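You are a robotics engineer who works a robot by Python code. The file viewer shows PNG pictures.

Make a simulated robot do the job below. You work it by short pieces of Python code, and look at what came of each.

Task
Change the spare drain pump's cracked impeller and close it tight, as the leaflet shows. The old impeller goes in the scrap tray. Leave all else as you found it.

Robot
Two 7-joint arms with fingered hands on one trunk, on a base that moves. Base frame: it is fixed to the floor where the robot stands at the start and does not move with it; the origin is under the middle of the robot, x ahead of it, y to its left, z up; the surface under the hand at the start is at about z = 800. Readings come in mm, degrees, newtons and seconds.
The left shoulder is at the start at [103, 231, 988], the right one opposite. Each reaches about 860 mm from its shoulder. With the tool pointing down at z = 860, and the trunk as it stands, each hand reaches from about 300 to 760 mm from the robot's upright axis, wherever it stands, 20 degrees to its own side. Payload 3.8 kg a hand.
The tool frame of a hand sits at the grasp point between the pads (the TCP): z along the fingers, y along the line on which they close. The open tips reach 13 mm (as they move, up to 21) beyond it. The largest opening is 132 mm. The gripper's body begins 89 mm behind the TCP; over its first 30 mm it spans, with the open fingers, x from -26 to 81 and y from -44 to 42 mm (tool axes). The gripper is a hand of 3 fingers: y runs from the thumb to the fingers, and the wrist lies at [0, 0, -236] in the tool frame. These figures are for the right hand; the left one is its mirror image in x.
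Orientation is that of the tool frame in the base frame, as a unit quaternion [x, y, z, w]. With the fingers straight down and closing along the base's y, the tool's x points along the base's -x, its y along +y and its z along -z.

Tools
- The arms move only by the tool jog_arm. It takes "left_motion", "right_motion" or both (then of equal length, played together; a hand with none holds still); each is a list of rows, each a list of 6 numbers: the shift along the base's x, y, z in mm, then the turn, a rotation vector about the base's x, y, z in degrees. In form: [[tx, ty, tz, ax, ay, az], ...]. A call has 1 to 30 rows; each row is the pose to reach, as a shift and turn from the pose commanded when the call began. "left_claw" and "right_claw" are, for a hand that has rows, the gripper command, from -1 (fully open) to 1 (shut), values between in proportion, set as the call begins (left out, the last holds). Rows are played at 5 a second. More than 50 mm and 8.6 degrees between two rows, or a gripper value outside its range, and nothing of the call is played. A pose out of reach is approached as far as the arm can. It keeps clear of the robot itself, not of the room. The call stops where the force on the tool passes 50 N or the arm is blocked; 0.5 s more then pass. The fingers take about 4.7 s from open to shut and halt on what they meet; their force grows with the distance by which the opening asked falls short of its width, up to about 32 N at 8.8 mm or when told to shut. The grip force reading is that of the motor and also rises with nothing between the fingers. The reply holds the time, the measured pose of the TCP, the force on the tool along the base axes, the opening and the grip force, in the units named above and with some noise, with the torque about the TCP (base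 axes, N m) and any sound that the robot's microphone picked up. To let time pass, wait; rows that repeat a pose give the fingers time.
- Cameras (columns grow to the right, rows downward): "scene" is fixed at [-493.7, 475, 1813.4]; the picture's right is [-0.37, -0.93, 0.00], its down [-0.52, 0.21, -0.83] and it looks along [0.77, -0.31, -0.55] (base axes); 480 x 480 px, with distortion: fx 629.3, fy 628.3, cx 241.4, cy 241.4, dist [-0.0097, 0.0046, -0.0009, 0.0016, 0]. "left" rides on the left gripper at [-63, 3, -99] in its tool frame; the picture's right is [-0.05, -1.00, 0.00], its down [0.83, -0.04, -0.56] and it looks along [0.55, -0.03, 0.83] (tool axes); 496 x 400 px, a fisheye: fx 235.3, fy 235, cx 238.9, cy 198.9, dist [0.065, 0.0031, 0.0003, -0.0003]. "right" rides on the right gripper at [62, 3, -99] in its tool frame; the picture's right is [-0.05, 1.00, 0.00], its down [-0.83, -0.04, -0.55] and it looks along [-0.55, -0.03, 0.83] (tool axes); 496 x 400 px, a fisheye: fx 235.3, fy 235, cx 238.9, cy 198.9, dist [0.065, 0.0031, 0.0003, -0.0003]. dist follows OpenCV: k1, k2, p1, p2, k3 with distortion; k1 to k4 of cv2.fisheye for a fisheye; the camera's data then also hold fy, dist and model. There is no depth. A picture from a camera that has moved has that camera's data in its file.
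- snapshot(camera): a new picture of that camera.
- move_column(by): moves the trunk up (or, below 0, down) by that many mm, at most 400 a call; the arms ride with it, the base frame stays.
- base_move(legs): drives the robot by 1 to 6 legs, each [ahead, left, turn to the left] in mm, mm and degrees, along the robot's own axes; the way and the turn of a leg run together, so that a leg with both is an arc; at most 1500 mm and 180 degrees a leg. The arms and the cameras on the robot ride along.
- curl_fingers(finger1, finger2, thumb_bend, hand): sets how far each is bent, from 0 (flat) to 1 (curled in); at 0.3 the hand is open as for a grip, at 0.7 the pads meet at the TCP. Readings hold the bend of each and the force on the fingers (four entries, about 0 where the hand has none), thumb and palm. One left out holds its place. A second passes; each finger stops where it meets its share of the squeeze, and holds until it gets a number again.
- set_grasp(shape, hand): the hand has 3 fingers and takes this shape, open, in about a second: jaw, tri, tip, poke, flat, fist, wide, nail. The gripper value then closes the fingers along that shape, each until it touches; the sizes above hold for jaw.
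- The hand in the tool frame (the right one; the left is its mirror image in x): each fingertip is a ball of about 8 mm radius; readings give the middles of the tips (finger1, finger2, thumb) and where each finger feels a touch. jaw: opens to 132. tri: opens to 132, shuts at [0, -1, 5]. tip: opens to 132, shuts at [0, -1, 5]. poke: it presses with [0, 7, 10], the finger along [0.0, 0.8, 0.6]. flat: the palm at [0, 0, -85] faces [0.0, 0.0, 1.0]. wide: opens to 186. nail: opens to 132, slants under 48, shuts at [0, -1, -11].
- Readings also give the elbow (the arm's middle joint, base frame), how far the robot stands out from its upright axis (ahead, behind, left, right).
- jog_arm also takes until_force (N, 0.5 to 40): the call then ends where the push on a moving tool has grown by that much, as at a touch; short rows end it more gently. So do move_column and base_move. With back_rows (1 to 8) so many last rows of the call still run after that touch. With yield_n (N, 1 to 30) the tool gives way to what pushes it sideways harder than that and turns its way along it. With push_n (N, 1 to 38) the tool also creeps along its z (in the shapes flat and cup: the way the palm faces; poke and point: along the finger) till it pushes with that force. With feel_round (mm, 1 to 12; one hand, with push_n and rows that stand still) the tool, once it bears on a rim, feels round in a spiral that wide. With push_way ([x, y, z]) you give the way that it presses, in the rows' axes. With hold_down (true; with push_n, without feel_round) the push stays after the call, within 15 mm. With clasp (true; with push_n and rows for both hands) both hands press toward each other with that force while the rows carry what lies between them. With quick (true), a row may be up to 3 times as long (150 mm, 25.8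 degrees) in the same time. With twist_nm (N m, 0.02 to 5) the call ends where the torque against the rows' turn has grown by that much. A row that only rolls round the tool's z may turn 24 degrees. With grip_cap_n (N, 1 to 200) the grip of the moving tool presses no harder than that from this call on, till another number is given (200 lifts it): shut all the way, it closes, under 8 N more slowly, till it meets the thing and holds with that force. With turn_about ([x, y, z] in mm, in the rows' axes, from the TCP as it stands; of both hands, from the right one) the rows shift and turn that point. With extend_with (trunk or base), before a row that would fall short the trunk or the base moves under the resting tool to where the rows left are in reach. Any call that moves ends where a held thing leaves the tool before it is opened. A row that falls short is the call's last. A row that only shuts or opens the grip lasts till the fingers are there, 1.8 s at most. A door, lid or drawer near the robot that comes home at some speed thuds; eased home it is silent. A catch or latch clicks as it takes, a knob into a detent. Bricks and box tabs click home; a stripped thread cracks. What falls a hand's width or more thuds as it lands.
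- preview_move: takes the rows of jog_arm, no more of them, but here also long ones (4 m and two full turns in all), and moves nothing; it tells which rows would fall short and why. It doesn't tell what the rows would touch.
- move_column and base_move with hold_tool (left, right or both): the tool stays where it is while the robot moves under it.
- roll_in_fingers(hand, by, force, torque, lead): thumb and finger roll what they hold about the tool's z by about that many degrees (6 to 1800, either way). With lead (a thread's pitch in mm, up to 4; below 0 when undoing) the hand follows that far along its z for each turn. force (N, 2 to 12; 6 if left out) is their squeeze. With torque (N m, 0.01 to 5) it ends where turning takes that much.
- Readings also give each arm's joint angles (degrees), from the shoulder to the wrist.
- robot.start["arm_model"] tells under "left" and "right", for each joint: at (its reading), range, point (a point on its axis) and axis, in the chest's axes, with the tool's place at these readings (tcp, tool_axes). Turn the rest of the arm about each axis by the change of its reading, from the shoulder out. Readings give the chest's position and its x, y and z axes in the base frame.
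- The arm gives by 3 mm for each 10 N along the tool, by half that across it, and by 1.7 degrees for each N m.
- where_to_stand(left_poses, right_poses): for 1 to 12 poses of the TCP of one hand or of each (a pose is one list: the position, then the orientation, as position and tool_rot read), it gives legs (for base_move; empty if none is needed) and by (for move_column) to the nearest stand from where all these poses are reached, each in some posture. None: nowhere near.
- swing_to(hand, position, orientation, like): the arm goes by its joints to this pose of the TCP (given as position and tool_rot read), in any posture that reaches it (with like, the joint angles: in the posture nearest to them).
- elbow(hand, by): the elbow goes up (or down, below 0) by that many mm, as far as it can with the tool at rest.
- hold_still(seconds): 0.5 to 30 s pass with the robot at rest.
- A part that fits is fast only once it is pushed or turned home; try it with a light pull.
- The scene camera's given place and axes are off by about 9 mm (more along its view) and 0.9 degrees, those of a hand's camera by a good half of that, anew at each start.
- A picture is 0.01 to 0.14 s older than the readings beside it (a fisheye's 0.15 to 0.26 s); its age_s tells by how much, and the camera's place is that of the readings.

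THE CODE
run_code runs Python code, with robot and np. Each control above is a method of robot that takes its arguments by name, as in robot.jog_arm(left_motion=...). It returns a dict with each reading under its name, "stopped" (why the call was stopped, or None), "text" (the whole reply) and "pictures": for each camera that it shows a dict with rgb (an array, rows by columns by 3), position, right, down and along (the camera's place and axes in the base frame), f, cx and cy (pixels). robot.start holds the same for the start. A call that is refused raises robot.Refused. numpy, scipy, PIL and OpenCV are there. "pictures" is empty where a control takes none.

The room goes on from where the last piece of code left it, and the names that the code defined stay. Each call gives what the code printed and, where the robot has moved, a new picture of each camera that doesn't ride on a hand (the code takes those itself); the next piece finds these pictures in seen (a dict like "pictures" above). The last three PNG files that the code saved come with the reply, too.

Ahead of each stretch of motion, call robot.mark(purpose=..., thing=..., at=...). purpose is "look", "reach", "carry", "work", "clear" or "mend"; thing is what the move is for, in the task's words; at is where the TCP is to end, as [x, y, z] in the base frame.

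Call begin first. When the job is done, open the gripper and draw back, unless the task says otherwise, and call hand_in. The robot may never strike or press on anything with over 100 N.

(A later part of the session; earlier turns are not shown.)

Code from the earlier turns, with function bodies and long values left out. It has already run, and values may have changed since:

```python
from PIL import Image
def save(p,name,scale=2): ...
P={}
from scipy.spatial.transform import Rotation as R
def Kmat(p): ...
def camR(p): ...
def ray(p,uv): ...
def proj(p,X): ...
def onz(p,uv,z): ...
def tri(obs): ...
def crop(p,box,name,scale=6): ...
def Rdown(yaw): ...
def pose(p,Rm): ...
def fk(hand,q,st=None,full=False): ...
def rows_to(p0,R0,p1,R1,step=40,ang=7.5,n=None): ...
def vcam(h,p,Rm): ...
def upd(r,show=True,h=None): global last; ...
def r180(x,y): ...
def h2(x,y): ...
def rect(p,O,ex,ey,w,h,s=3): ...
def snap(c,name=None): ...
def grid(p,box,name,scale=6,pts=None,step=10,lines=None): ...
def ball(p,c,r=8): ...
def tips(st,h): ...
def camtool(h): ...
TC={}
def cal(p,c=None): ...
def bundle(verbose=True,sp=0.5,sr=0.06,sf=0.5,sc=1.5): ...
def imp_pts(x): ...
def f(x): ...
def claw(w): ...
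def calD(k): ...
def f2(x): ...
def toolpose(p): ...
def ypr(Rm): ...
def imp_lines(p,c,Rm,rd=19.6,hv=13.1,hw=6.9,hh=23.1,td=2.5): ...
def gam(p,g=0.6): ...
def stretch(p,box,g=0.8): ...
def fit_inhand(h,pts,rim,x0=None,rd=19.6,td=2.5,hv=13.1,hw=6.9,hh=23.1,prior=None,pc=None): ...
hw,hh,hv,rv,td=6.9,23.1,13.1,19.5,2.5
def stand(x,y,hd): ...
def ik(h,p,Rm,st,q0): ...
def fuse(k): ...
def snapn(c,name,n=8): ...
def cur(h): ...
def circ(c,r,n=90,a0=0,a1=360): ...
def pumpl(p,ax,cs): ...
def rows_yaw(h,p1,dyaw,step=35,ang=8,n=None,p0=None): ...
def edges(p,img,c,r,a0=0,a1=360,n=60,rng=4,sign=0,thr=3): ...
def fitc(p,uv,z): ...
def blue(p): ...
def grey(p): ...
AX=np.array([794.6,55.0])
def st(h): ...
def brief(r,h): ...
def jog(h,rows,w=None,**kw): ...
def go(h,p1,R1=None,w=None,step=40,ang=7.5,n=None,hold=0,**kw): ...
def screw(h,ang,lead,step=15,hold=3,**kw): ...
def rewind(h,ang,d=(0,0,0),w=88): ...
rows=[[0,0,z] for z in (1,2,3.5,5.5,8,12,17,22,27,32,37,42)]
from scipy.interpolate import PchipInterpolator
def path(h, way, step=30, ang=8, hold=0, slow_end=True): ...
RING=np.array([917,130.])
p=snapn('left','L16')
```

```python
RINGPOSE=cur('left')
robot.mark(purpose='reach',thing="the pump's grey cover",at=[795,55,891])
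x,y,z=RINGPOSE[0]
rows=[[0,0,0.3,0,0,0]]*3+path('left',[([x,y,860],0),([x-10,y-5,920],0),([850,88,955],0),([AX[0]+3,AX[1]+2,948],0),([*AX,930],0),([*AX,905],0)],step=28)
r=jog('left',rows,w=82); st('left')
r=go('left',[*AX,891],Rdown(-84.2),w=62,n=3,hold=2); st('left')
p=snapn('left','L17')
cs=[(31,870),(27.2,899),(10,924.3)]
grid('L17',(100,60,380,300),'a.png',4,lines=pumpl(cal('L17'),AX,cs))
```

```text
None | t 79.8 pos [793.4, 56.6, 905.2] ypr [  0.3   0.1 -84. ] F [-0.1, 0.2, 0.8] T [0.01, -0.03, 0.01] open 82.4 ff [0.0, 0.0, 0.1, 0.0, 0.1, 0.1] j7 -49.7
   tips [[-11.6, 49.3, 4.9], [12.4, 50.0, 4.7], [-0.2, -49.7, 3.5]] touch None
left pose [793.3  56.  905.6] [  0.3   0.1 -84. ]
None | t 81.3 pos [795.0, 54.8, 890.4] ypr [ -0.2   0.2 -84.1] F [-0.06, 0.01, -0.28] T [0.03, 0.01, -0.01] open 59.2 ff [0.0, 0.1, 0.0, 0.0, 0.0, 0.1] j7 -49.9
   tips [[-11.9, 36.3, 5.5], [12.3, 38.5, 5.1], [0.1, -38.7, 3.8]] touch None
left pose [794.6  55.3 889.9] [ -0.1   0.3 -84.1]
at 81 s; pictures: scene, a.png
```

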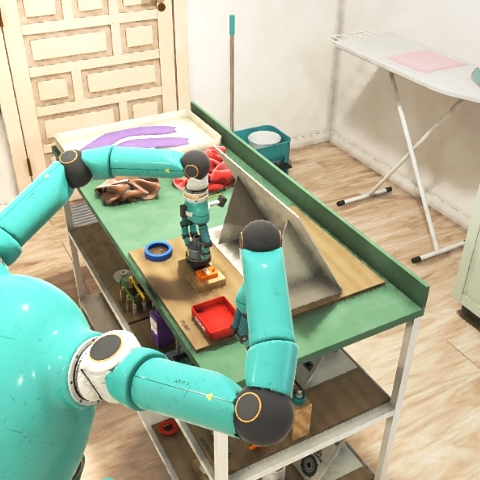

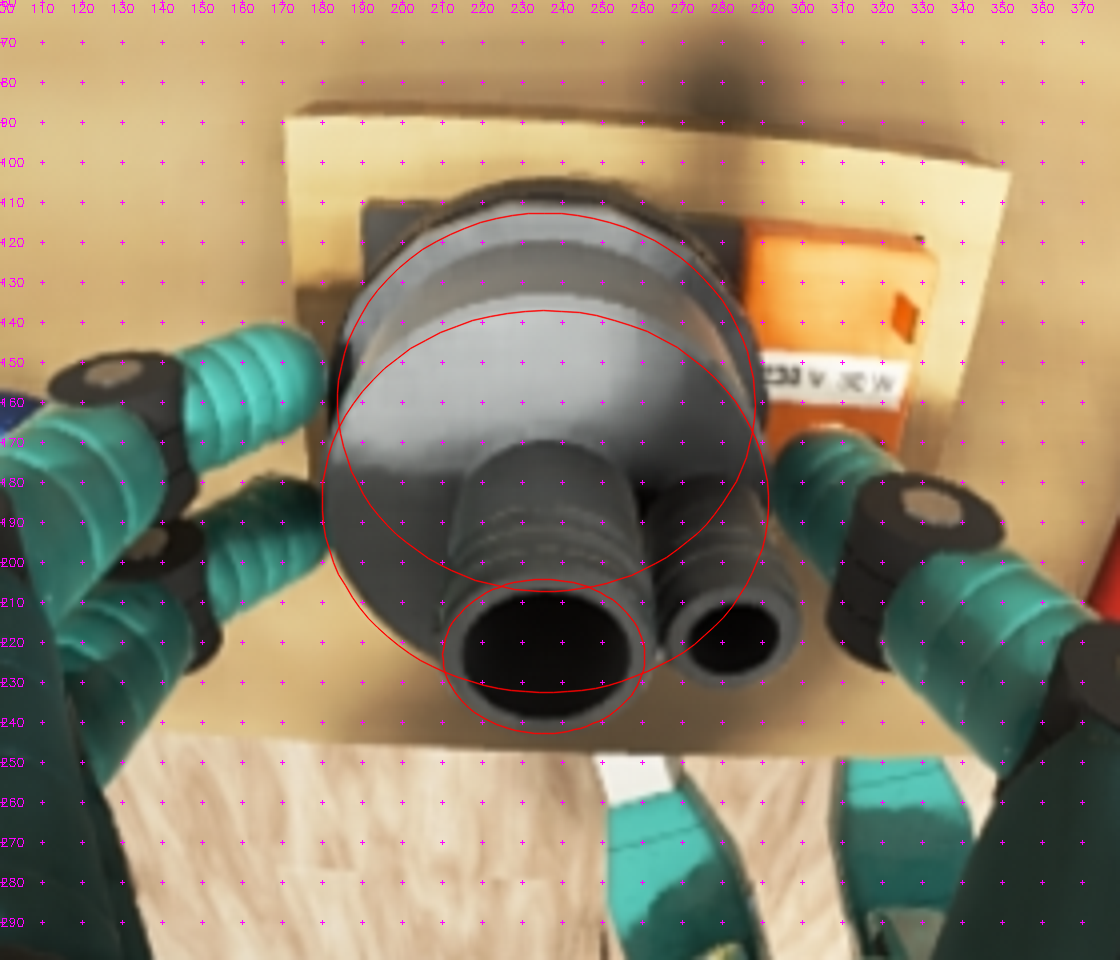

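```python
r=jog('left',[[0,0,0]]*3,w=0,grip_cap_n=20); st('left')
p=snapn('left','Lcov',16); COVSEAT=cur('left'); snapn('right','Rcov',16); snapn('scene','Scov',16)
robot.mark(purpose='carry',thing="the pump's grey cover",at=[926,39,840])
r=jog('left',[[0,0,z] for z in (1,2,3.5,5.5,8,12,17,22,27,32,37,42,47,50,50)],until_force=14); st('left')
p=snapn('left','L18'); save(p,'b.png')
p=snapn('right','R11'); grid(p,(180,290,260,390),'a.png',8)
```

```text
None | t 82.6 pos [795.0, 54.8, 890.4] ypr [ -0.1   0.2 -84.2] F [0.02, -0.08, -0.05] T [0.03, -0.04, 0.01] open 48.2 ff [9.9, 9.1, 0.1, 0.1, 18.6, 0.1] j7 -49.9
   tips [[-12.0, 32.4, 5.1], [12.3, 32.1, 5.1], [0.5, -32.7, 3.8]] touch [[-11.4, 27.5, 4.5], [9.5, 25.9, 5.5], [-0.5, -26.8, 3.3]]
left pose [794.6  55.3 889.9] [ -0.1   0.3 -84.1]
None | t 85.8 pos [795.2, 54.5, 941.1] ypr [ -0.1   0.2 -84.2] F [0.0, -0.1, -0.7] T [0.01, 0.02, -0.01] open 47.7 ff [9.9, 9.2, 0.0, 0.0, 18.7, 0.0] j7 -52.4
   tips [[-12.0, 32.4, 5.1], [12.3, 32.1, 5.1], [0.5, -32.7, 3.8]] touch [[-11.0, 26.7, 4.6], [9.9, 25.8, 4.7], [-0.4, -27.6, 3.8]]
left pose [795.4  54.4 940.3] [ -0.2   0.2 -84.1]
at 86 s; pictures: scene, b.png, a.png
```

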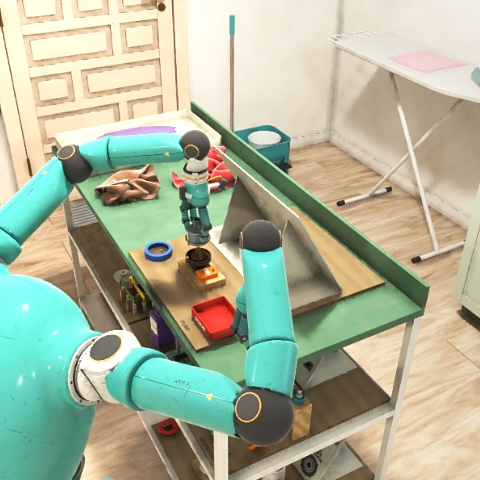

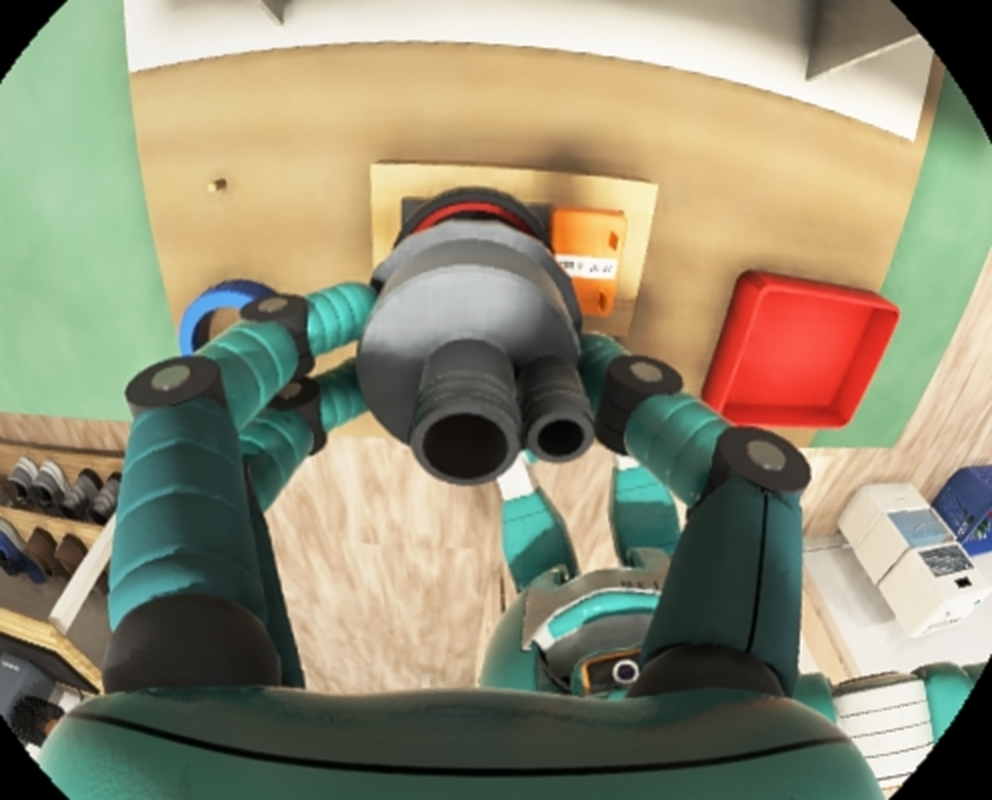

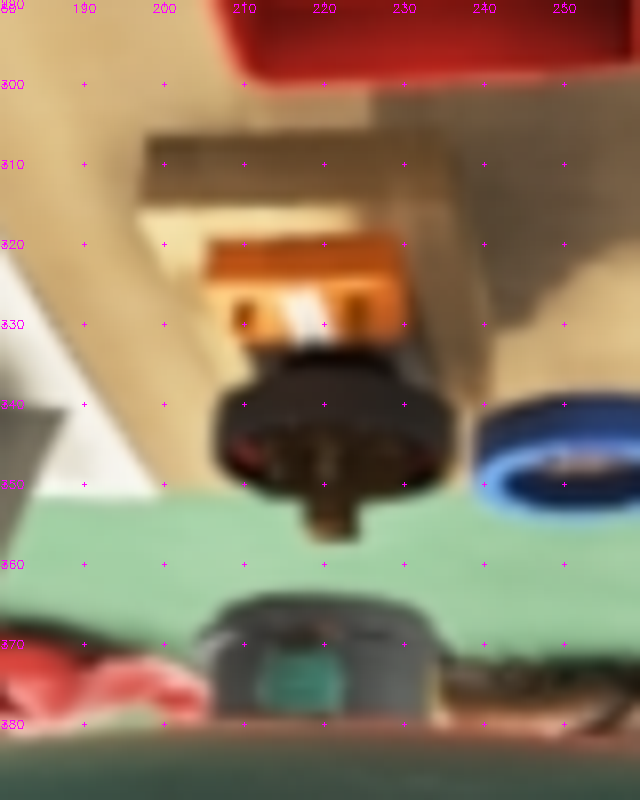

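```python
COV=np.array([925.5,40.])
r=jog('left',path('left',[([850,49,943],0),([912,42,915],0),([*COV,880],0),([*COV,849],0)]))
r=jog('left',[[0,0,-z] for z in np.arange(1.5,20,1.2)],until_force=2.5); st('left')
p=snapn('left','L19'); save(p,'b.png')
p=snapn('right','R12',16); grid(gam(p,0.5),(195,325,245,365),'a.png',16,step=5)
p=snapn('scene','S3',16); grid(gam(p,0.5),(175,235,225,275),'c.png',16,step=5)
```

```text
None | t 87.8 pos [925.6, 40.3, 848.0] ypr [ -0.1   0.2 -84.1] F [0.3, 0.6, -0.3] T [0.02, -0.03, 0.0] open 47.7 ff [9.9, 9.2, 0.1, 0.0, 18.8, 0.0] j7 -68.0
   tips [[-12.0, 32.4, 5.1], [12.3, 32.1, 5.1], [0.5, -32.7, 3.8]] touch [[-11.3, 27.0, 4.7], [10.2, 26.0, 5.1], [-0.6, -27.2, 3.8]]
stopped in row 12 (left hand): the force on the tool changed by as much as was asked; the commanded pose now lies on the row's line, as far along as the tool got | t 90.6 pos [924.7, 40.2, 838.3] ypr [ -0.1   0.2 -84.2] F [0.8, -0.8, 0.2] T [0.03, 0.02, -0.01] open 48.3 ff [10.8, 10.3, 0.0, 0.1, 20.5, 0.1] j7 -67.5
   tips [[-12.0, 32.4, 5.1], [12.1, 31.1, 5.0], [0.5, -32.7, 3.8]] touch [[-11.4, 26.4, 4.6], [10.0, 25.7, 4.4], [-0.4, -27.6, 3.5]]
left pose [924.9  40.6 838.1] [ -0.1   0.2 -84.1]
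at 91 s; pictures: scene, b.png, a.png, c.png
```

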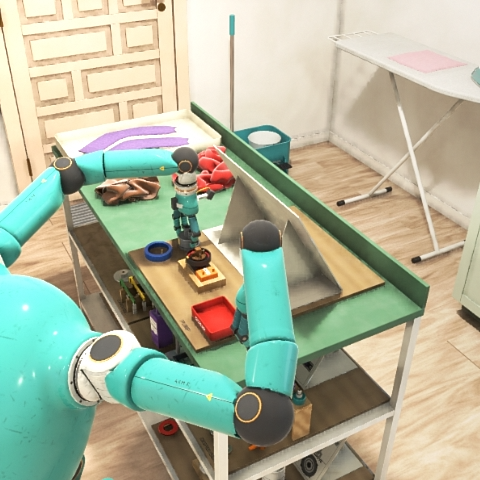

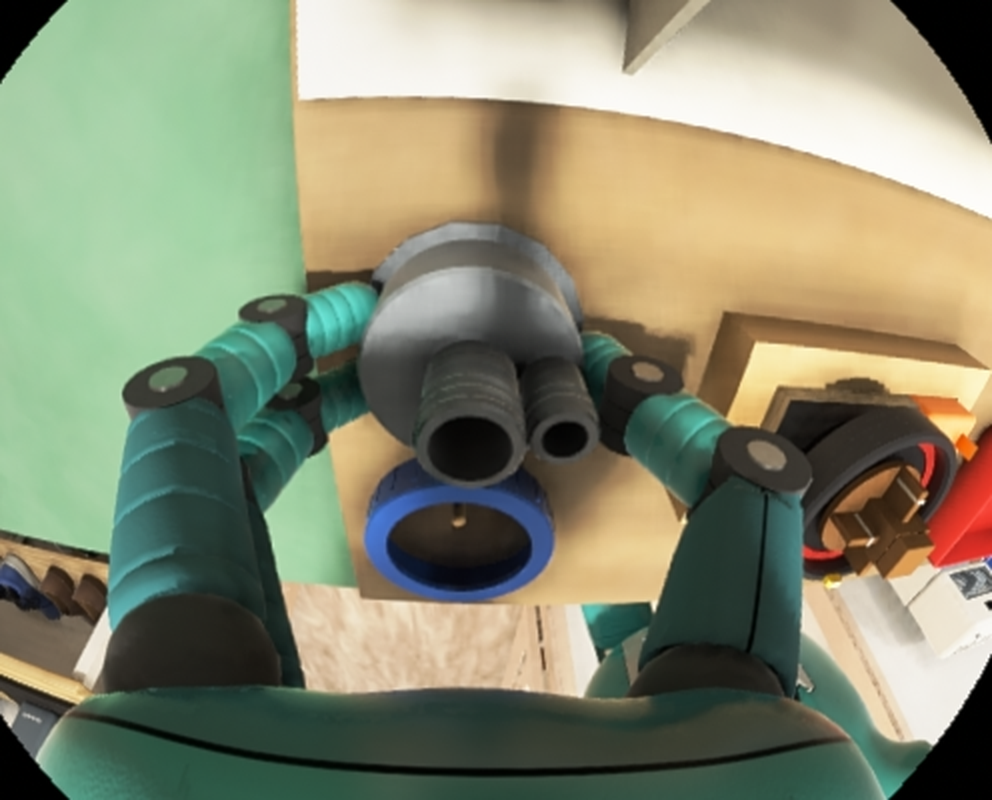

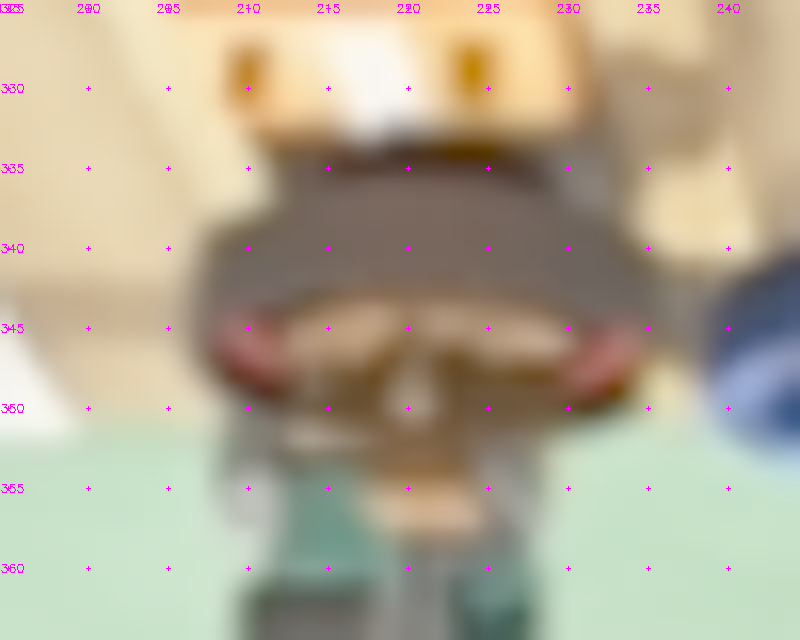

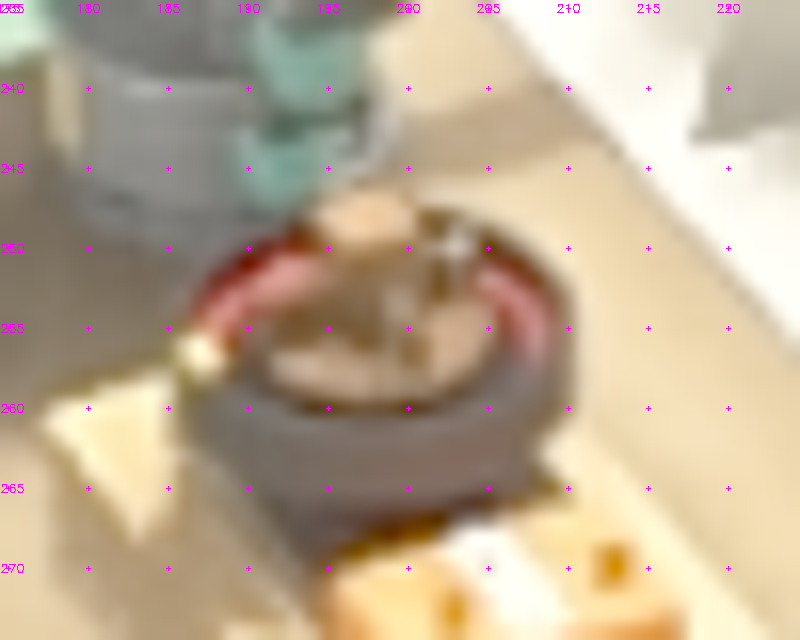

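```python
COVPOSE=cur('left')
p=snapn('left','L19',16)
print(tri([(cal('L19'),(455,279)),(cal('R12'),(221,356.3)),(cal('S3'),(197.3,248))]))
grid(gam(p,0.55),(390,190,490,305),'a.png',10,step=5)
grid(gam(p,0.55),(390,190,490,305),'b.png',8,step=0,lines=imp_lines(cal(p),[*AX,867],R.from_euler('z',6,degrees=True))+pumpl(cal(p),AX,[(32,870)]))
```

```text
(array([796.7,  54. , 888.2]), [array([-1.1,  1.3]), array([-0.1, -0.1]), array([0.3, 0. ])])
at 91 s; pictures: a.png, b.png
```

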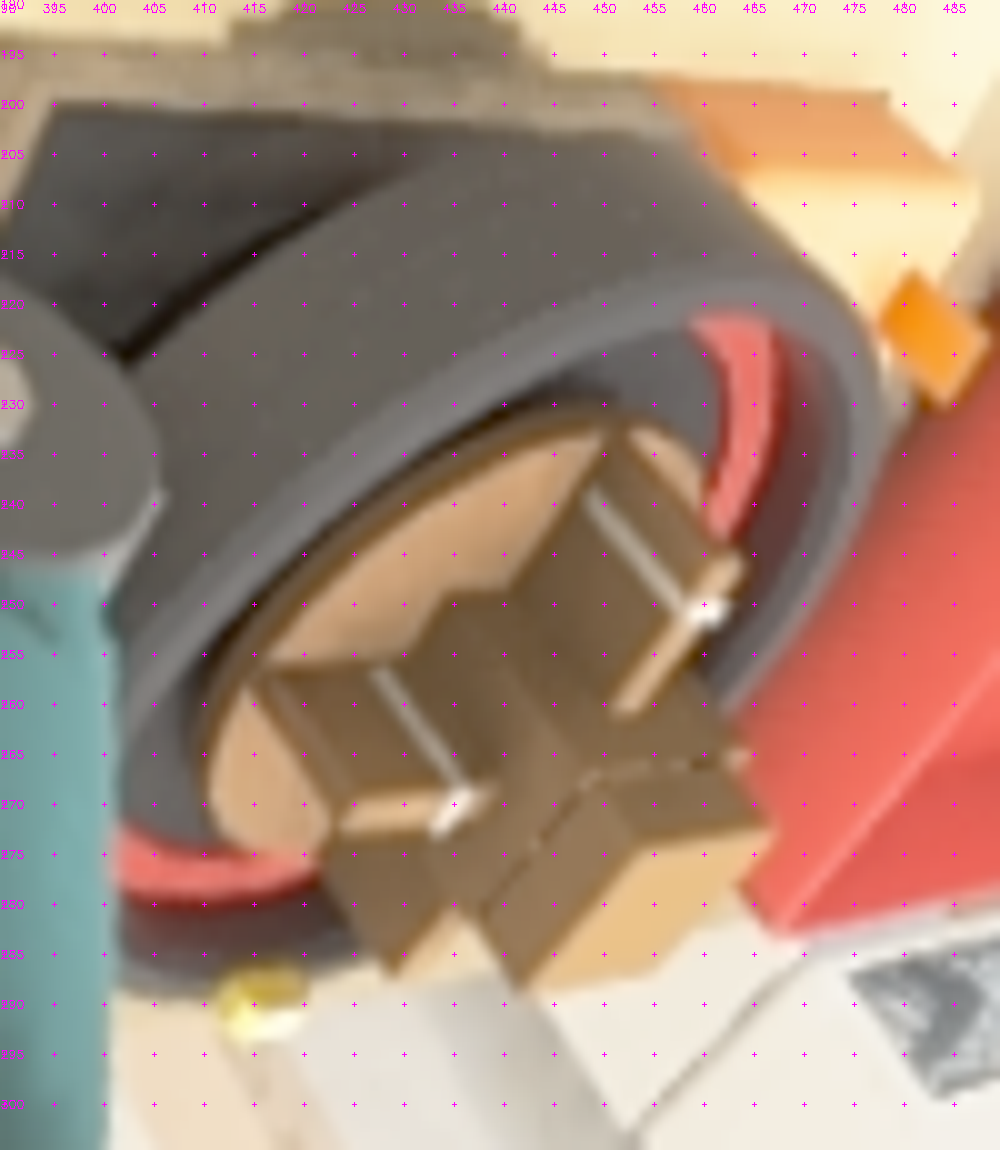

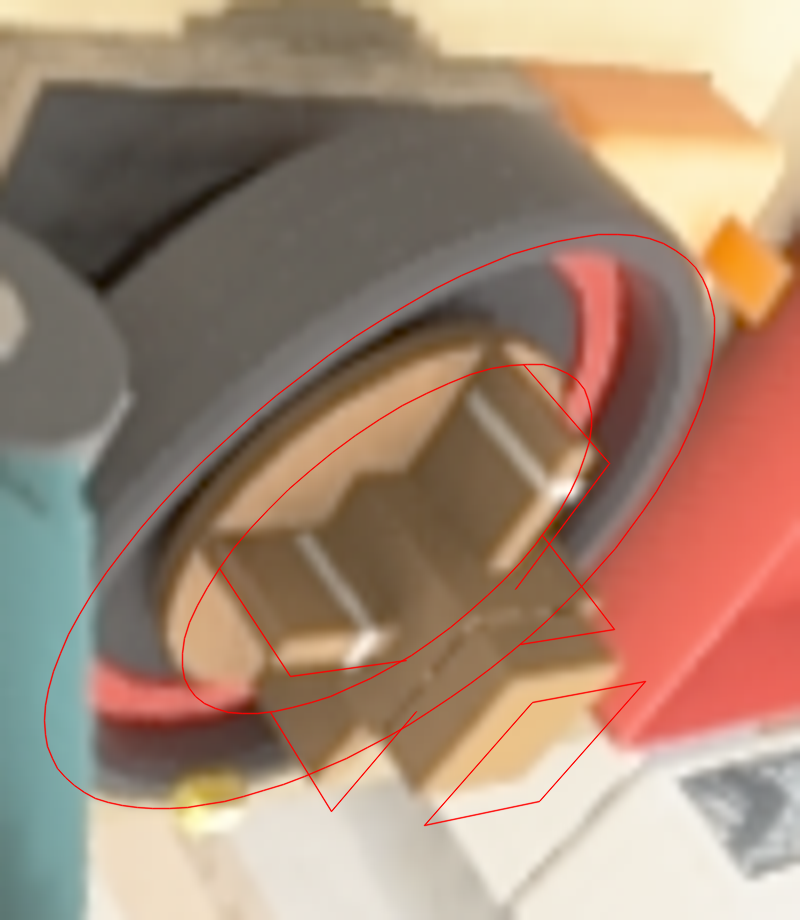

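```python
robot.mark(purpose='reach',thing="the old impeller",at=[795,55,890])
x,y,z=COVPOSE[0]
rows=[[0,0,0,0,0,0]]*3+path('left',[([x,y,880],0),([x-15,y+2,918],0),([860,48,930],0)],step=26,slow_end=False)
r=jog('left',rows,w=62)
r=jog('left',path('left',[([815,53,928],0),([*AX,912],0)],step=12,hold=3),w=22); st('left')
p=snapn('left','L20',16); save(p,'b.png')
grid(gam(p,0.55),(165,85,305,215),'a.png',8,step=10,lines=imp_lines(cal(p),[*AX,863.5],R.from_euler('z',6,degrees=True))+pumpl(cal(p),AX,[(32,869.5)]))
```

```text
None | t 93.7 pos [860.9, 47.7, 930.2] ypr [ -0.1   0.2 -84.1] F [-0.3, -0.2, -0.3] T [0.0, -0.03, -0.01] open 61.6 ff [0.0, 0.0, 0.1, 0.0, 0.1, 0.0] j7 -60.9
   tips [[-11.7, 38.2, 5.0], [12.3, 40.0, 5.2], [0.1, -40.1, 4.4]] touch None
None | t 96.0 pos [794.6, 55.7, 911.9] ypr [ -0.1   0.2 -84.2] F [0.37, -0.04, -0.23] T [-0.01, -0.01, -0.01] open 21.0 ff [0.0, 0.0, 0.0, 0.0, 0.0, 0.1] j7 -50.7
   tips [[-11.5, 18.9, 4.9], [12.0, 17.4, 4.0], [-0.1, -19.2, 3.9]] touch None
left pose [794.8  56.2 911.7] [ -0.    0.3 -84.2]
at 96 s; pictures: scene, b.png, a.png
```

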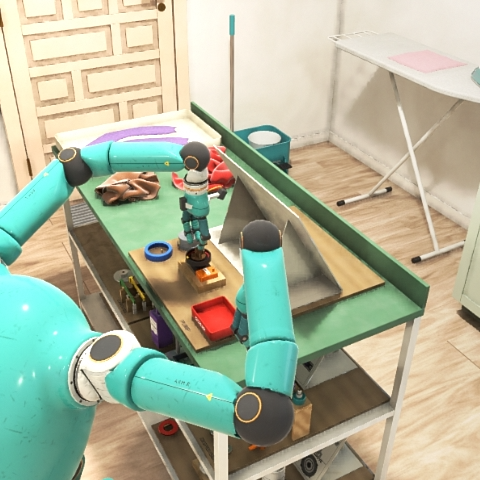

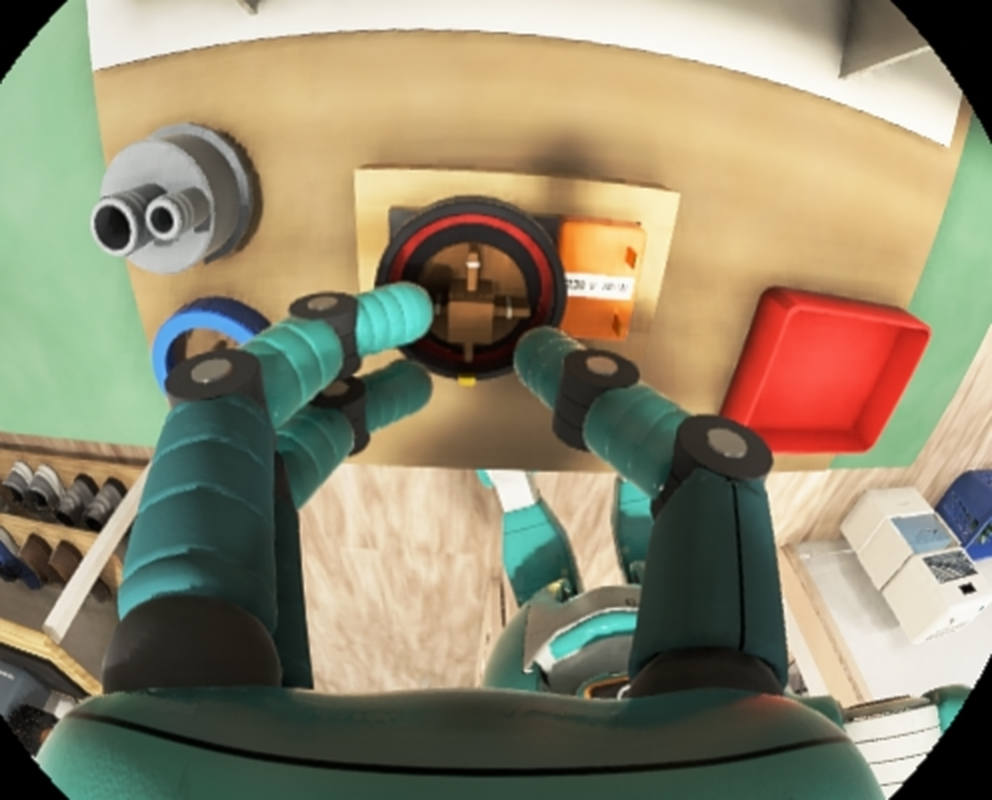

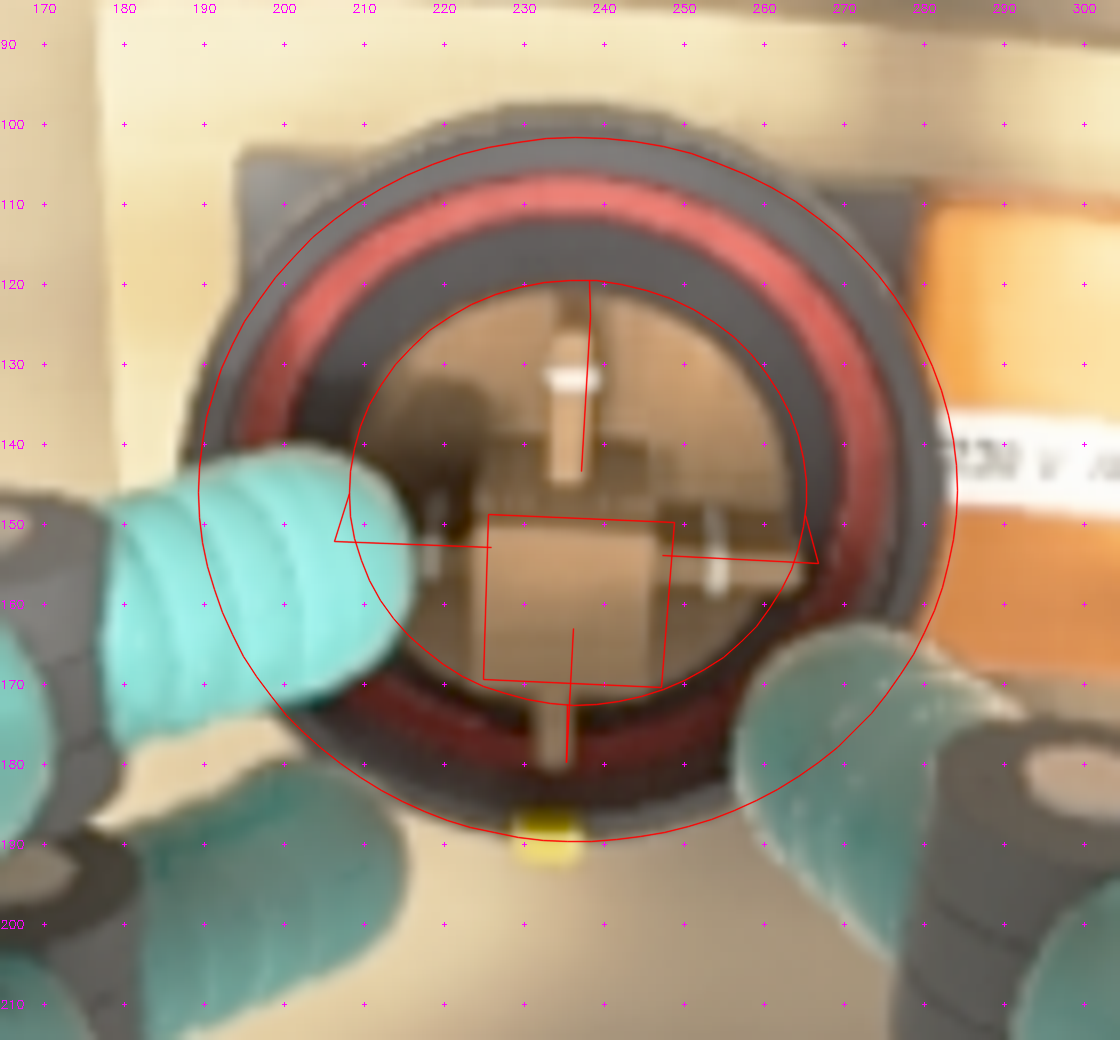

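```python
c,Rm=fit_inhand('left',[((hw,hw,hh),(223.7,150.2)),((hw,-hw,hh),(246.5,151.3)),((-hw,hw,hh),(223.3,169.8)),((-hw,-hw,hh),(245.3,171)),((rv,0,hv),(236,125.8)),((rv,0,td),(236,120.8)),((-rv,0,hv),(233.5,181)),((0,-rv,hv),(265,156.3)),((hw,0,hv),(235.3,145))],[(212,132),(218,126),(227,122),(246,123),(254,128),(260,135),(263,143)],x0=[0,0,48,0,0,0],prior=lambda x:x[3:5]/0.3)
p0,R0=cur('left'); print('hub base',p0+R0.apply(c))
pc=cal(TC['left'])
for uv,z in [((200.8,155.5),5.5),((201.8,193),4.6),((271.3,177.5),4.5)]: print(onz(pc,uv,z))
d=R0.apply(c)[:2]; print(d)
```

```text
fit [-0.1  0.9 49.  -0.   0.  -0.4] cost 0.82 sd [0.3 0.1 0.8 0.1 0.1 0.4]
hub base [795.6  56.4 862.7]
[[-11.7  18.6   5.5]]
[[10.6 18.5  4.6]]
[[ -1.3 -18.9   4.5]]
[0.8 0.2]
at 96 s; pictures: none, as the robot has not moved
```

```python
rows=[[0.2,0,-5],[0.4,0.1,-10],[0.6,0.1,-14],[0.6,0.1,-17],[0.6,0.1,-19]]+[[0.6,0.1,-19-0.6*i] for i in range(1,12)]
r=jog('left',rows,until_force=1.5); st('left')
p=snapn('left','L21')
r=jog('left',[[0,0,0]]*4,w=0,grip_cap_n=18); st('left')
p=snapn('left','L22')
Image.fromarray(np.hstack([grid(gam(P[k],0.55),(170,95,300,225),None,5,step=0) for k in ('L21','L22')])).save('a.png')
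```

```text
stopped in row 11 (left hand): the force on the tool changed by as much as was asked; the commanded pose now lies on the row's line, as far along as the tool got | t 98.8 pos [795.6, 55.4, 890.6] ypr [ -0.1   0.3 -84.1] F [0.1, 0.3, -0.2] T [0.02, -0.02, 0.04] open 22.0 ff [0.0, 0.0, 0.0, 0.0, 0.1, 0.0] j7 -49.8
   tips [[-11.5, 18.9, 4.9], [12.0, 17.4, 4.0], [-0.1, -19.2, 3.9]] touch None
left pose [795.8  55.1 890.4] [ -0.2   0.2 -84.1]
None | t 100.5 pos [793.3, 55.5, 890.6] ypr [ -0.5   0.2 -84.2] F [-1.43, -0.22, 1.02] T [-0.01, 0.15, -0.02] open 8.4 ff [10.0, 7.6, 0.1, 0.1, 17.4, 0.0] j7 -49.8
   tips [[-12.1, 10.6, 4.8], [12.5, 4.4, 2.5], [0.0, -15.7, 3.5]] touch [[-8.1, 6.7, 4.9], [5.8, 3.9, 6.7], [-1.1, -18.3, 14.6]]
left pose [793.3  55.5 890.8] [ -0.5   0.2 -84.1]
at 101 s; pictures: scene, a.png
```

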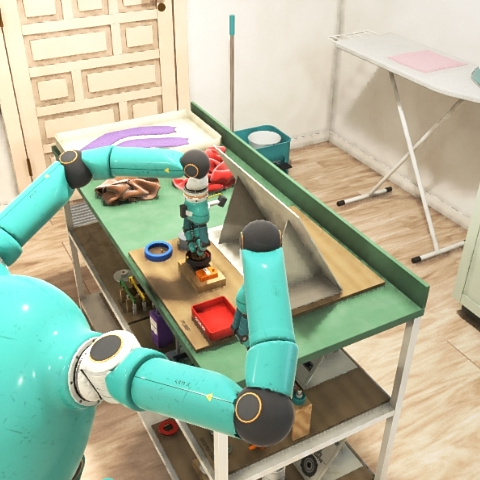

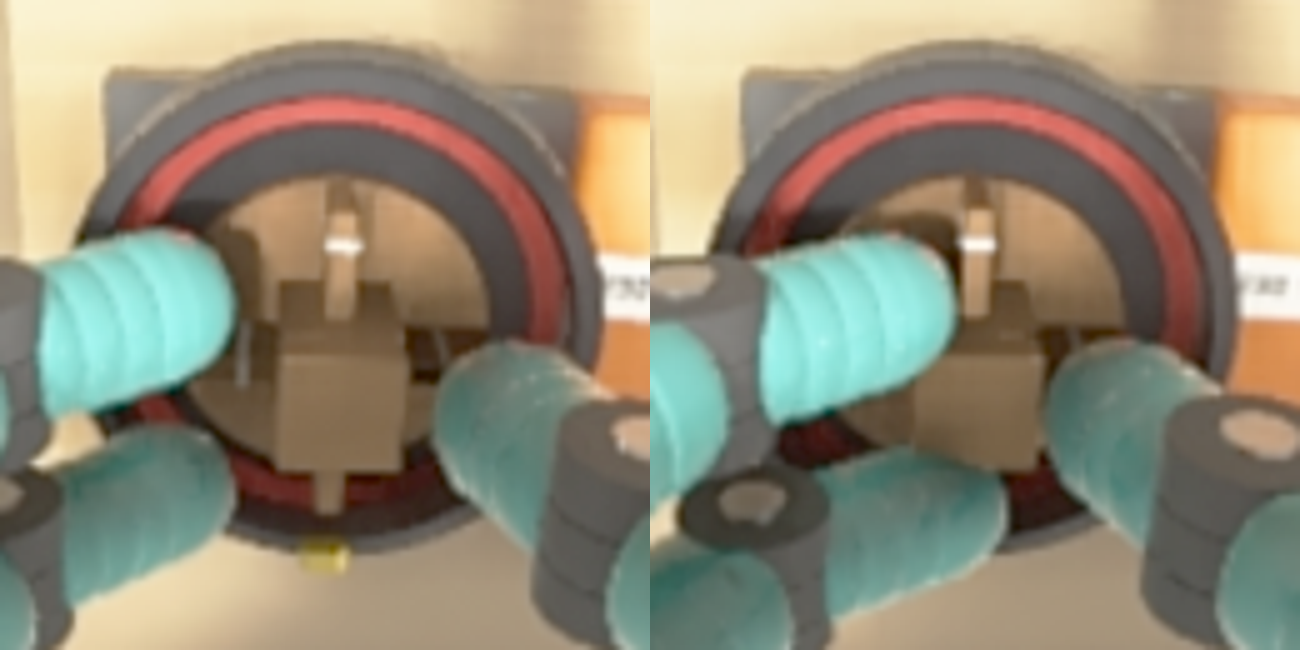

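```python
robot.mark(purpose='mend',thing="the old impeller",at=[796,55,888])
p0,R0=cur('left'); tx=R0.apply([1,0,0]); piv=R0.apply([0,-15,3.8])
rows=[[0]*6]*2+[[*(-0.6*tx*f),*(9*f*tx)] for f in (0.2,0.5,0.8,1,1)]
r=jog('left',rows,w=23,turn_about=[float(v) for v in piv]); st('left')
p=snapn('left','L23')
r=jog('left',[[0,0,0]]*4,w=0,grip_cap_n=18); st('left')
p=snapn('left','L24')
Image.fromarray(np.hstack([grid(gam(P[k],0.55),(170,95,300,225),None,5,step=0) for k in ('L23','L24')])).save('a.png')
```

```text
None | t 102.7 pos [796.8, 55.2, 888.2] ypr [ -8.9   0.1 -84.2] F [-0.6, 0.0, 0.3] T [0.01, -0.02, -0.01] open 25.4 ff [0.1, 0.1, 0.0, 0.0, 0.0, 0.0] j7 -52.3
   tips [[-11.9, 20.3, 4.6], [11.3, 19.7, 5.5], [-0.3, -20.9, 4.2]] touch None
left pose [797.1  55.2 888.6] [ -9.    0.1 -84.3]
None | t 104.9 pos [795.3, 55.6, 887.8] ypr [ -9.1   0.1 -84.2] F [-0.25, 0.45, 0.15] T [-0.02, 0.04, 0.0] open 10.4 ff [7.0, 5.1, 0.1, 0.1, 10.7, 0.1] j7 -52.3
   tips [[-11.7, 11.9, 4.6], [12.0, 6.8, 2.3], [-0.4, -16.4, 4.0]] touch [[-8.0, 7.2, 5.7], [7.3, 4.9, 5.4], [-0.6, -17.2, 13.0]]
left pose [796.1  55.6 887.8] [ -9.    0.2 -84.2]
at 105 s; pictures: scene, a.png
```

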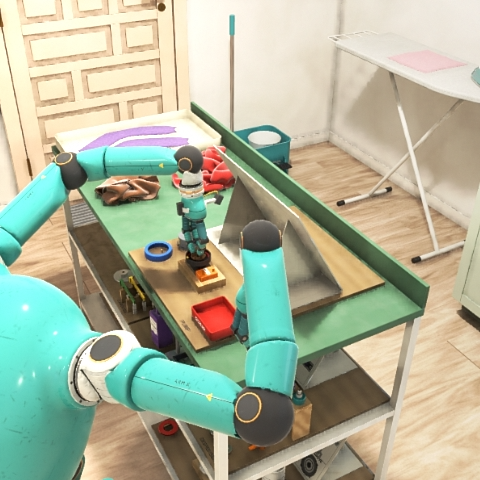

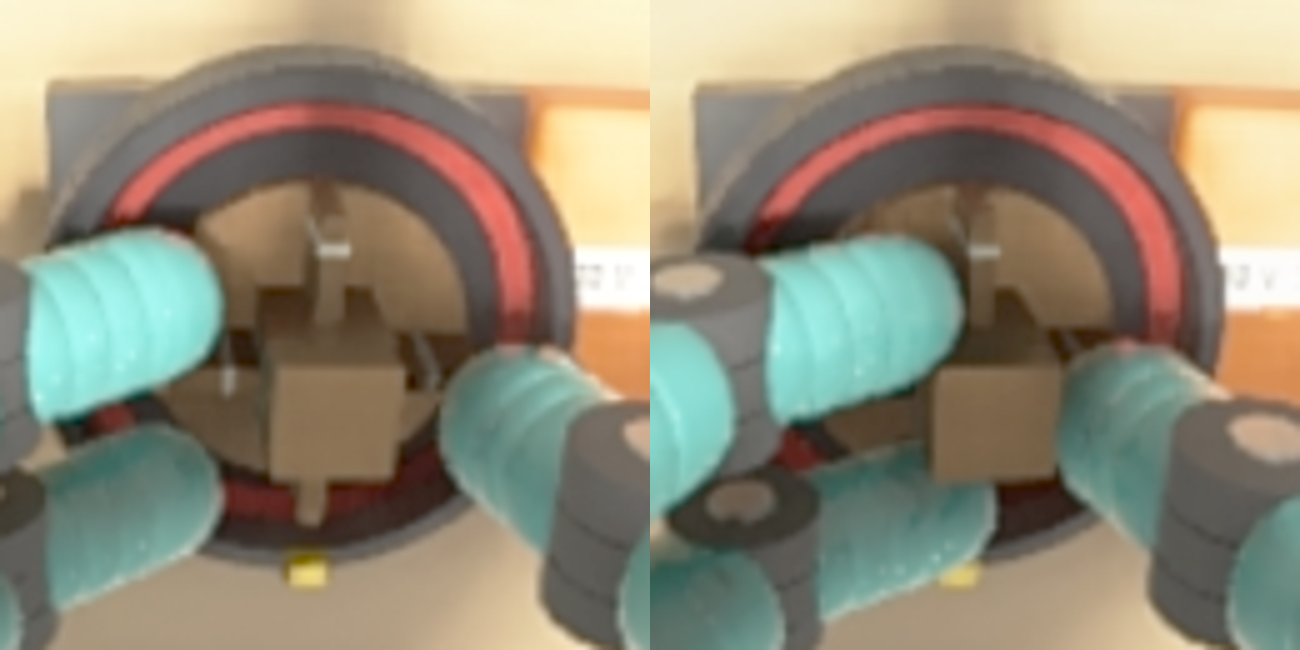

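```python
robot.mark(purpose='work',thing="the old impeller",at=[796,55,925])
r=jog('left',[[0,0,z] for z in (0.5,1.2,2,3,4,5,6,7,8,8,8)],until_force=25); st('left')
p=snapn('left','L25')
Image.fromarray(np.hstack([grid(gam(P[k],0.55),(170,95,300,225),None,5,step=0) for k in ('L24','L25')])).save('a.png')
```

```text
None | t 107.3 pos [795.4, 56.2, 897.3] ypr [ -8.9   0.1 -84.2] F [-0.56, 0.81, -0.28] T [0.0, 0.03, 0.0] open 9.5 ff [6.5, 6.6, 0.0, 0.0, 10.0, 0.0] j7 -52.4
   tips [[-11.4, 10.4, 5.4], [11.3, 5.0, 2.7], [-0.4, -16.4, 4.0]] touch [[-8.0, 5.8, 5.6], [7.8, 4.5, 6.2], [-0.7, -16.8, 13.1]]
left pose [795.4  55.8 897.2] [ -9.    0.3 -84.2]
at 107 s; pictures: scene, a.png
```

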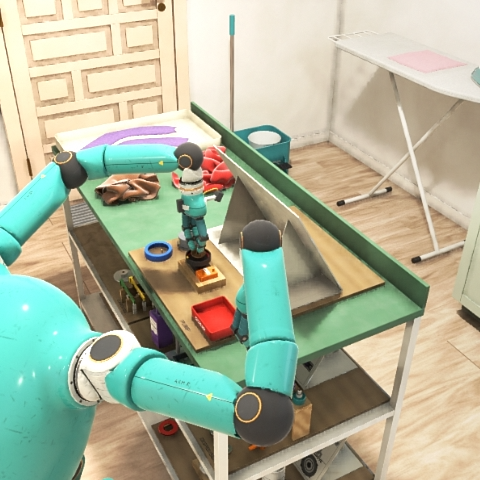

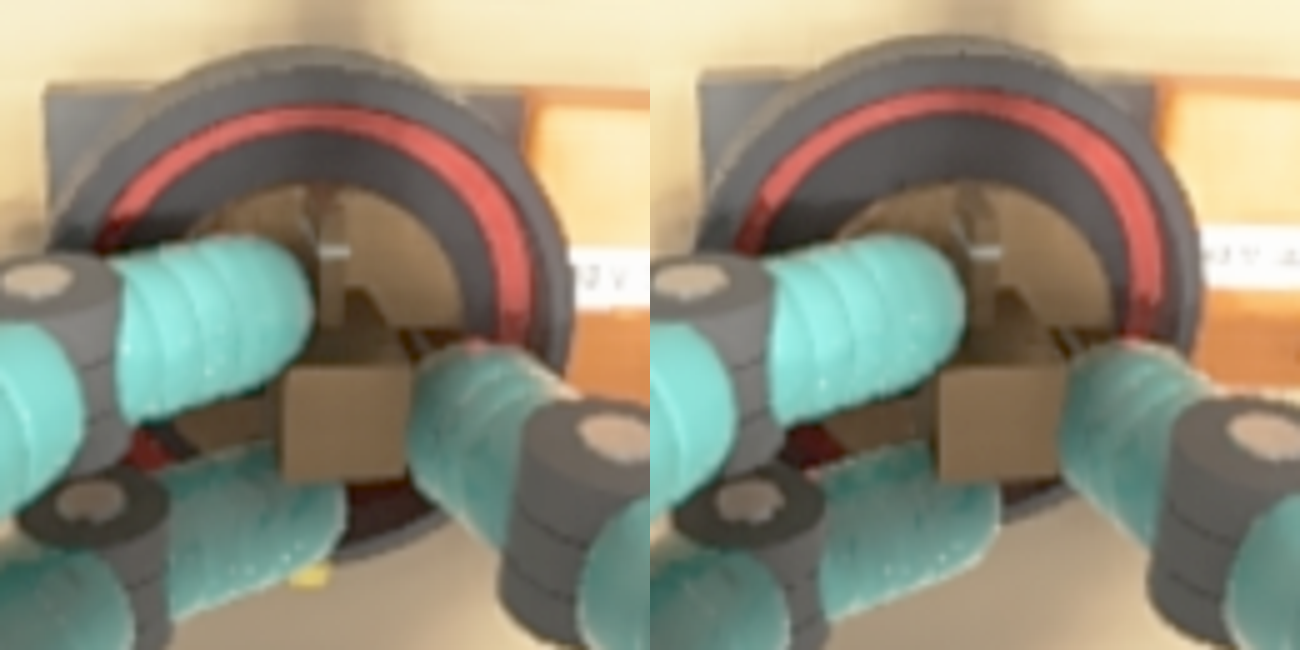

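```python
r=jog('left',[[-0.1,0.1,z] for z in (2,4.5,7,10,13,17,22,27)],until_force=12)
robot.mark(purpose='carry',thing="the old impeller",at=[590,80,839])
r=jog('left',path('left',[([785,57,932],0),([745,62,934],0)],step=22,hold=1)); st('left')
p=snapn('left','L26',16); save(p,'b.png')
p=snapn('right','R13',16); grid(gam(p,0.5),(195,325,245,365),'a.png',16,step=5)
p=snapn('scene','S4',16); grid(gam(p,0.5),(175,235,225,275),'c.png',16,step=5)
```

```text
None | t 109.3 pos [795.8, 56.1, 923.7] ypr [ -8.9   0.1 -84.2] F [-0.9, 1.1, 0.3] T [-0.03, 0.0, 0.0] open 9.4 ff [6.7, 6.4, 0.0, 0.0, 9.9, 0.0] j7 -53.2
   tips [[-11.4, 10.4, 5.4], [11.3, 5.0, 2.7], [-0.4, -16.4, 4.0]] touch [[-7.8, 6.8, 5.8], [7.4, 3.6, 5.9], [-1.1, -16.6, 13.1]]
None | t 110.4 pos [745.9, 61.6, 934.8] ypr [ -8.8   0.2 -84.2] F [0.4, -0.6, 0.0] T [0.01, 0.01, 0.0] open 9.4 ff [6.7, 6.4, 0.1, 0.0, 9.9, 0.0] j7 -46.8
   tips [[-11.4, 10.4, 5.4], [11.3, 5.0, 2.7], [-0.4, -16.4, 4.0]] touch [[-8.0, 5.4, 6.1], [8.6, 3.8, 5.9], [-1.0, -17.4, 12.8]]
left pose [746.1  61.8 934.2] [ -8.8   0.2 -84.1]
at 110 s; pictures: scene, b.png, a.png, c.png
```

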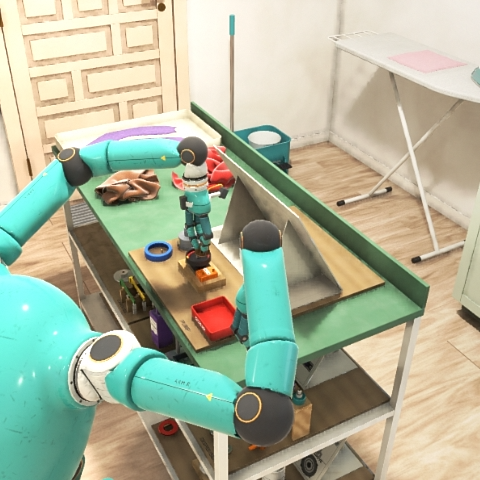

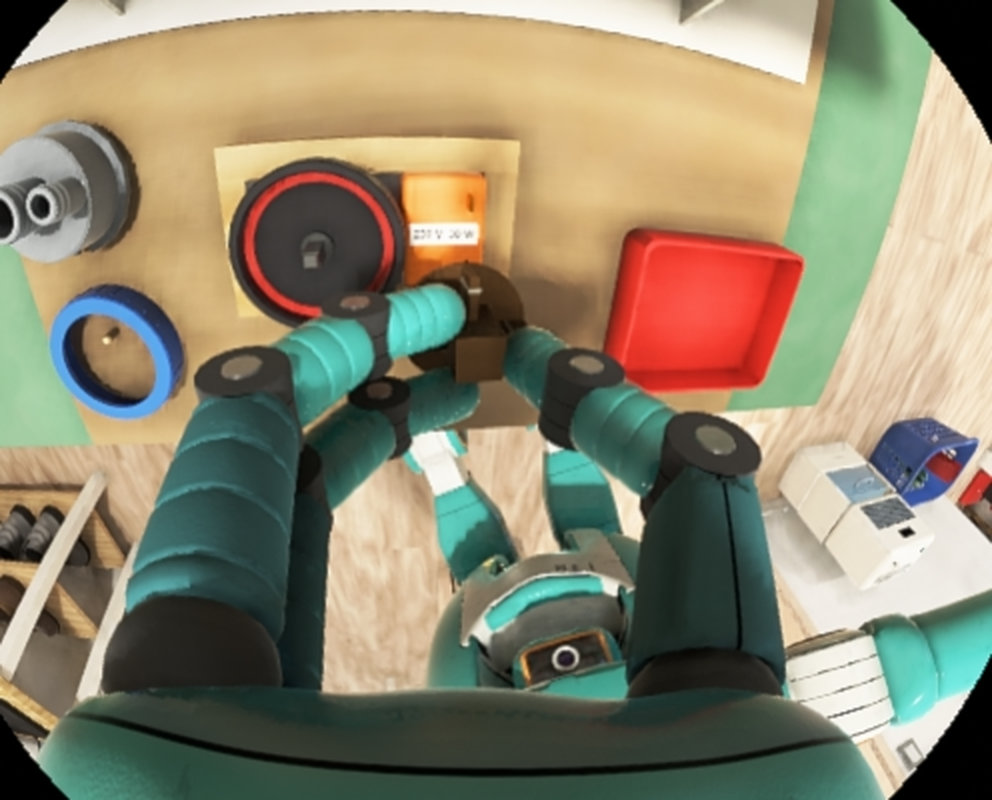

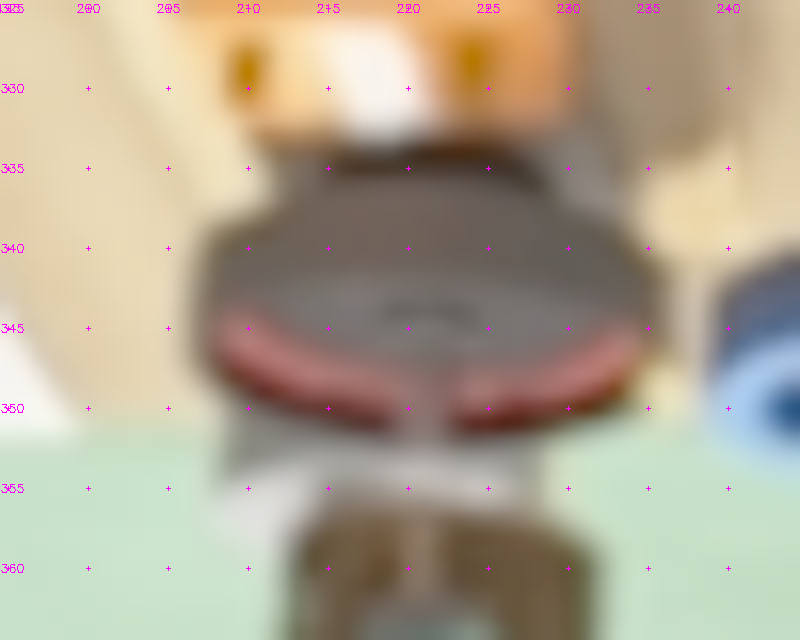

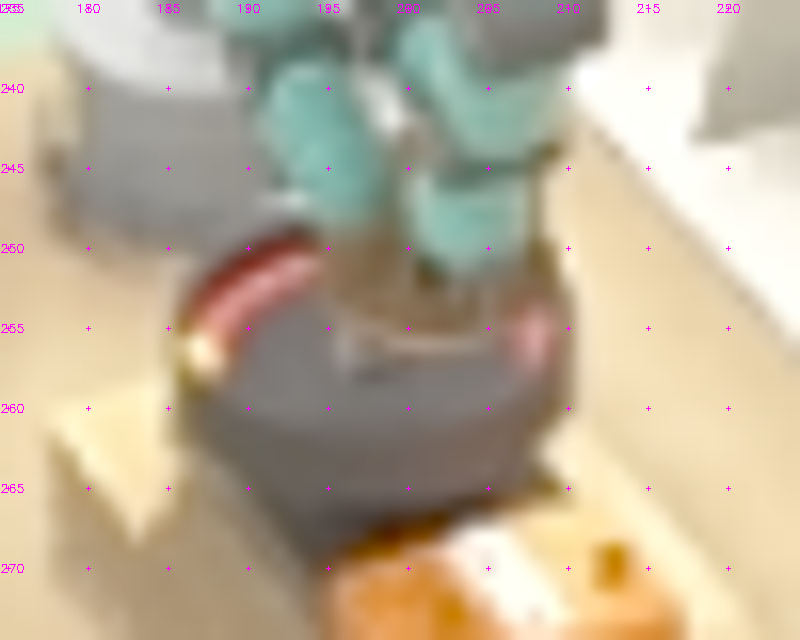

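```python
print(onz(cal('L26'),[(313,114),(402,126),(381,194),(300,194)],845))
grid(gam(P['L26'],0.5),(135,100,185,150),'a.png',16,step=5)
TR=np.array([590,80.])
r=jog('left',path('left',[([660,72,925],0),([598,79,895],0),([*TR,870],0),([*TR,847],0)],step=28))
r=jog('left',[[0,0,-z] for z in np.arange(1.5,15,0.9)],until_force=1.8); st('left')
p=snapn('left','L27',8); save(p,'b.png')
```

```text
[[665.9  36.3 845. ]
 [552.5  26.  845. ]
 [537.2 114.2 845. ]
 [653.5 121.4 845. ]]
None | t 112.7 pos [590.1, 79.4, 846.6] ypr [ -9.   -0.3 -84.1] F [-0.4, -0.4, -0.2] T [-0.02, 0.02, 0.02] open 9.4 ff [6.6, 6.5, 0.0, 0.1, 10.0, 0.1] j7 -28.3
   tips [[-11.4, 10.4, 5.4], [11.3, 5.0, 2.7], [-0.4, -16.4, 4.0]] touch [[-8.4, 6.3, 6.1], [8.2, 3.1, 6.7], [-0.8, -17.0, 12.7]]
stopped in row 8 (left hand): the force on the tool changed by as much as was asked; the commanded pose now lies on the row's line, as far along as the tool got | t 114.8 pos [589.6, 79.7, 841.7] ypr [ -9.   -0.3 -84.1] F [-0.5, 0.5, 1.0] T [0.01, 0.02, -0.01] open 9.4 ff [6.8, 6.6, 0.0, 0.0, 10.3, 0.0] j7 -28.1
   tips [[-11.4, 10.4, 5.4], [11.3, 5.0, 2.7], [-0.4, -16.4, 4.0]] touch [[-8.1, 5.9, 6.0], [7.8, 4.0, 5.7], [-0.8, -17.1, 12.3]]
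left pose [589.4  79.2 841.5] [ -9.1  -0.3 -84.1]
at 115 s; pictures: scene, a.png, b.png
```

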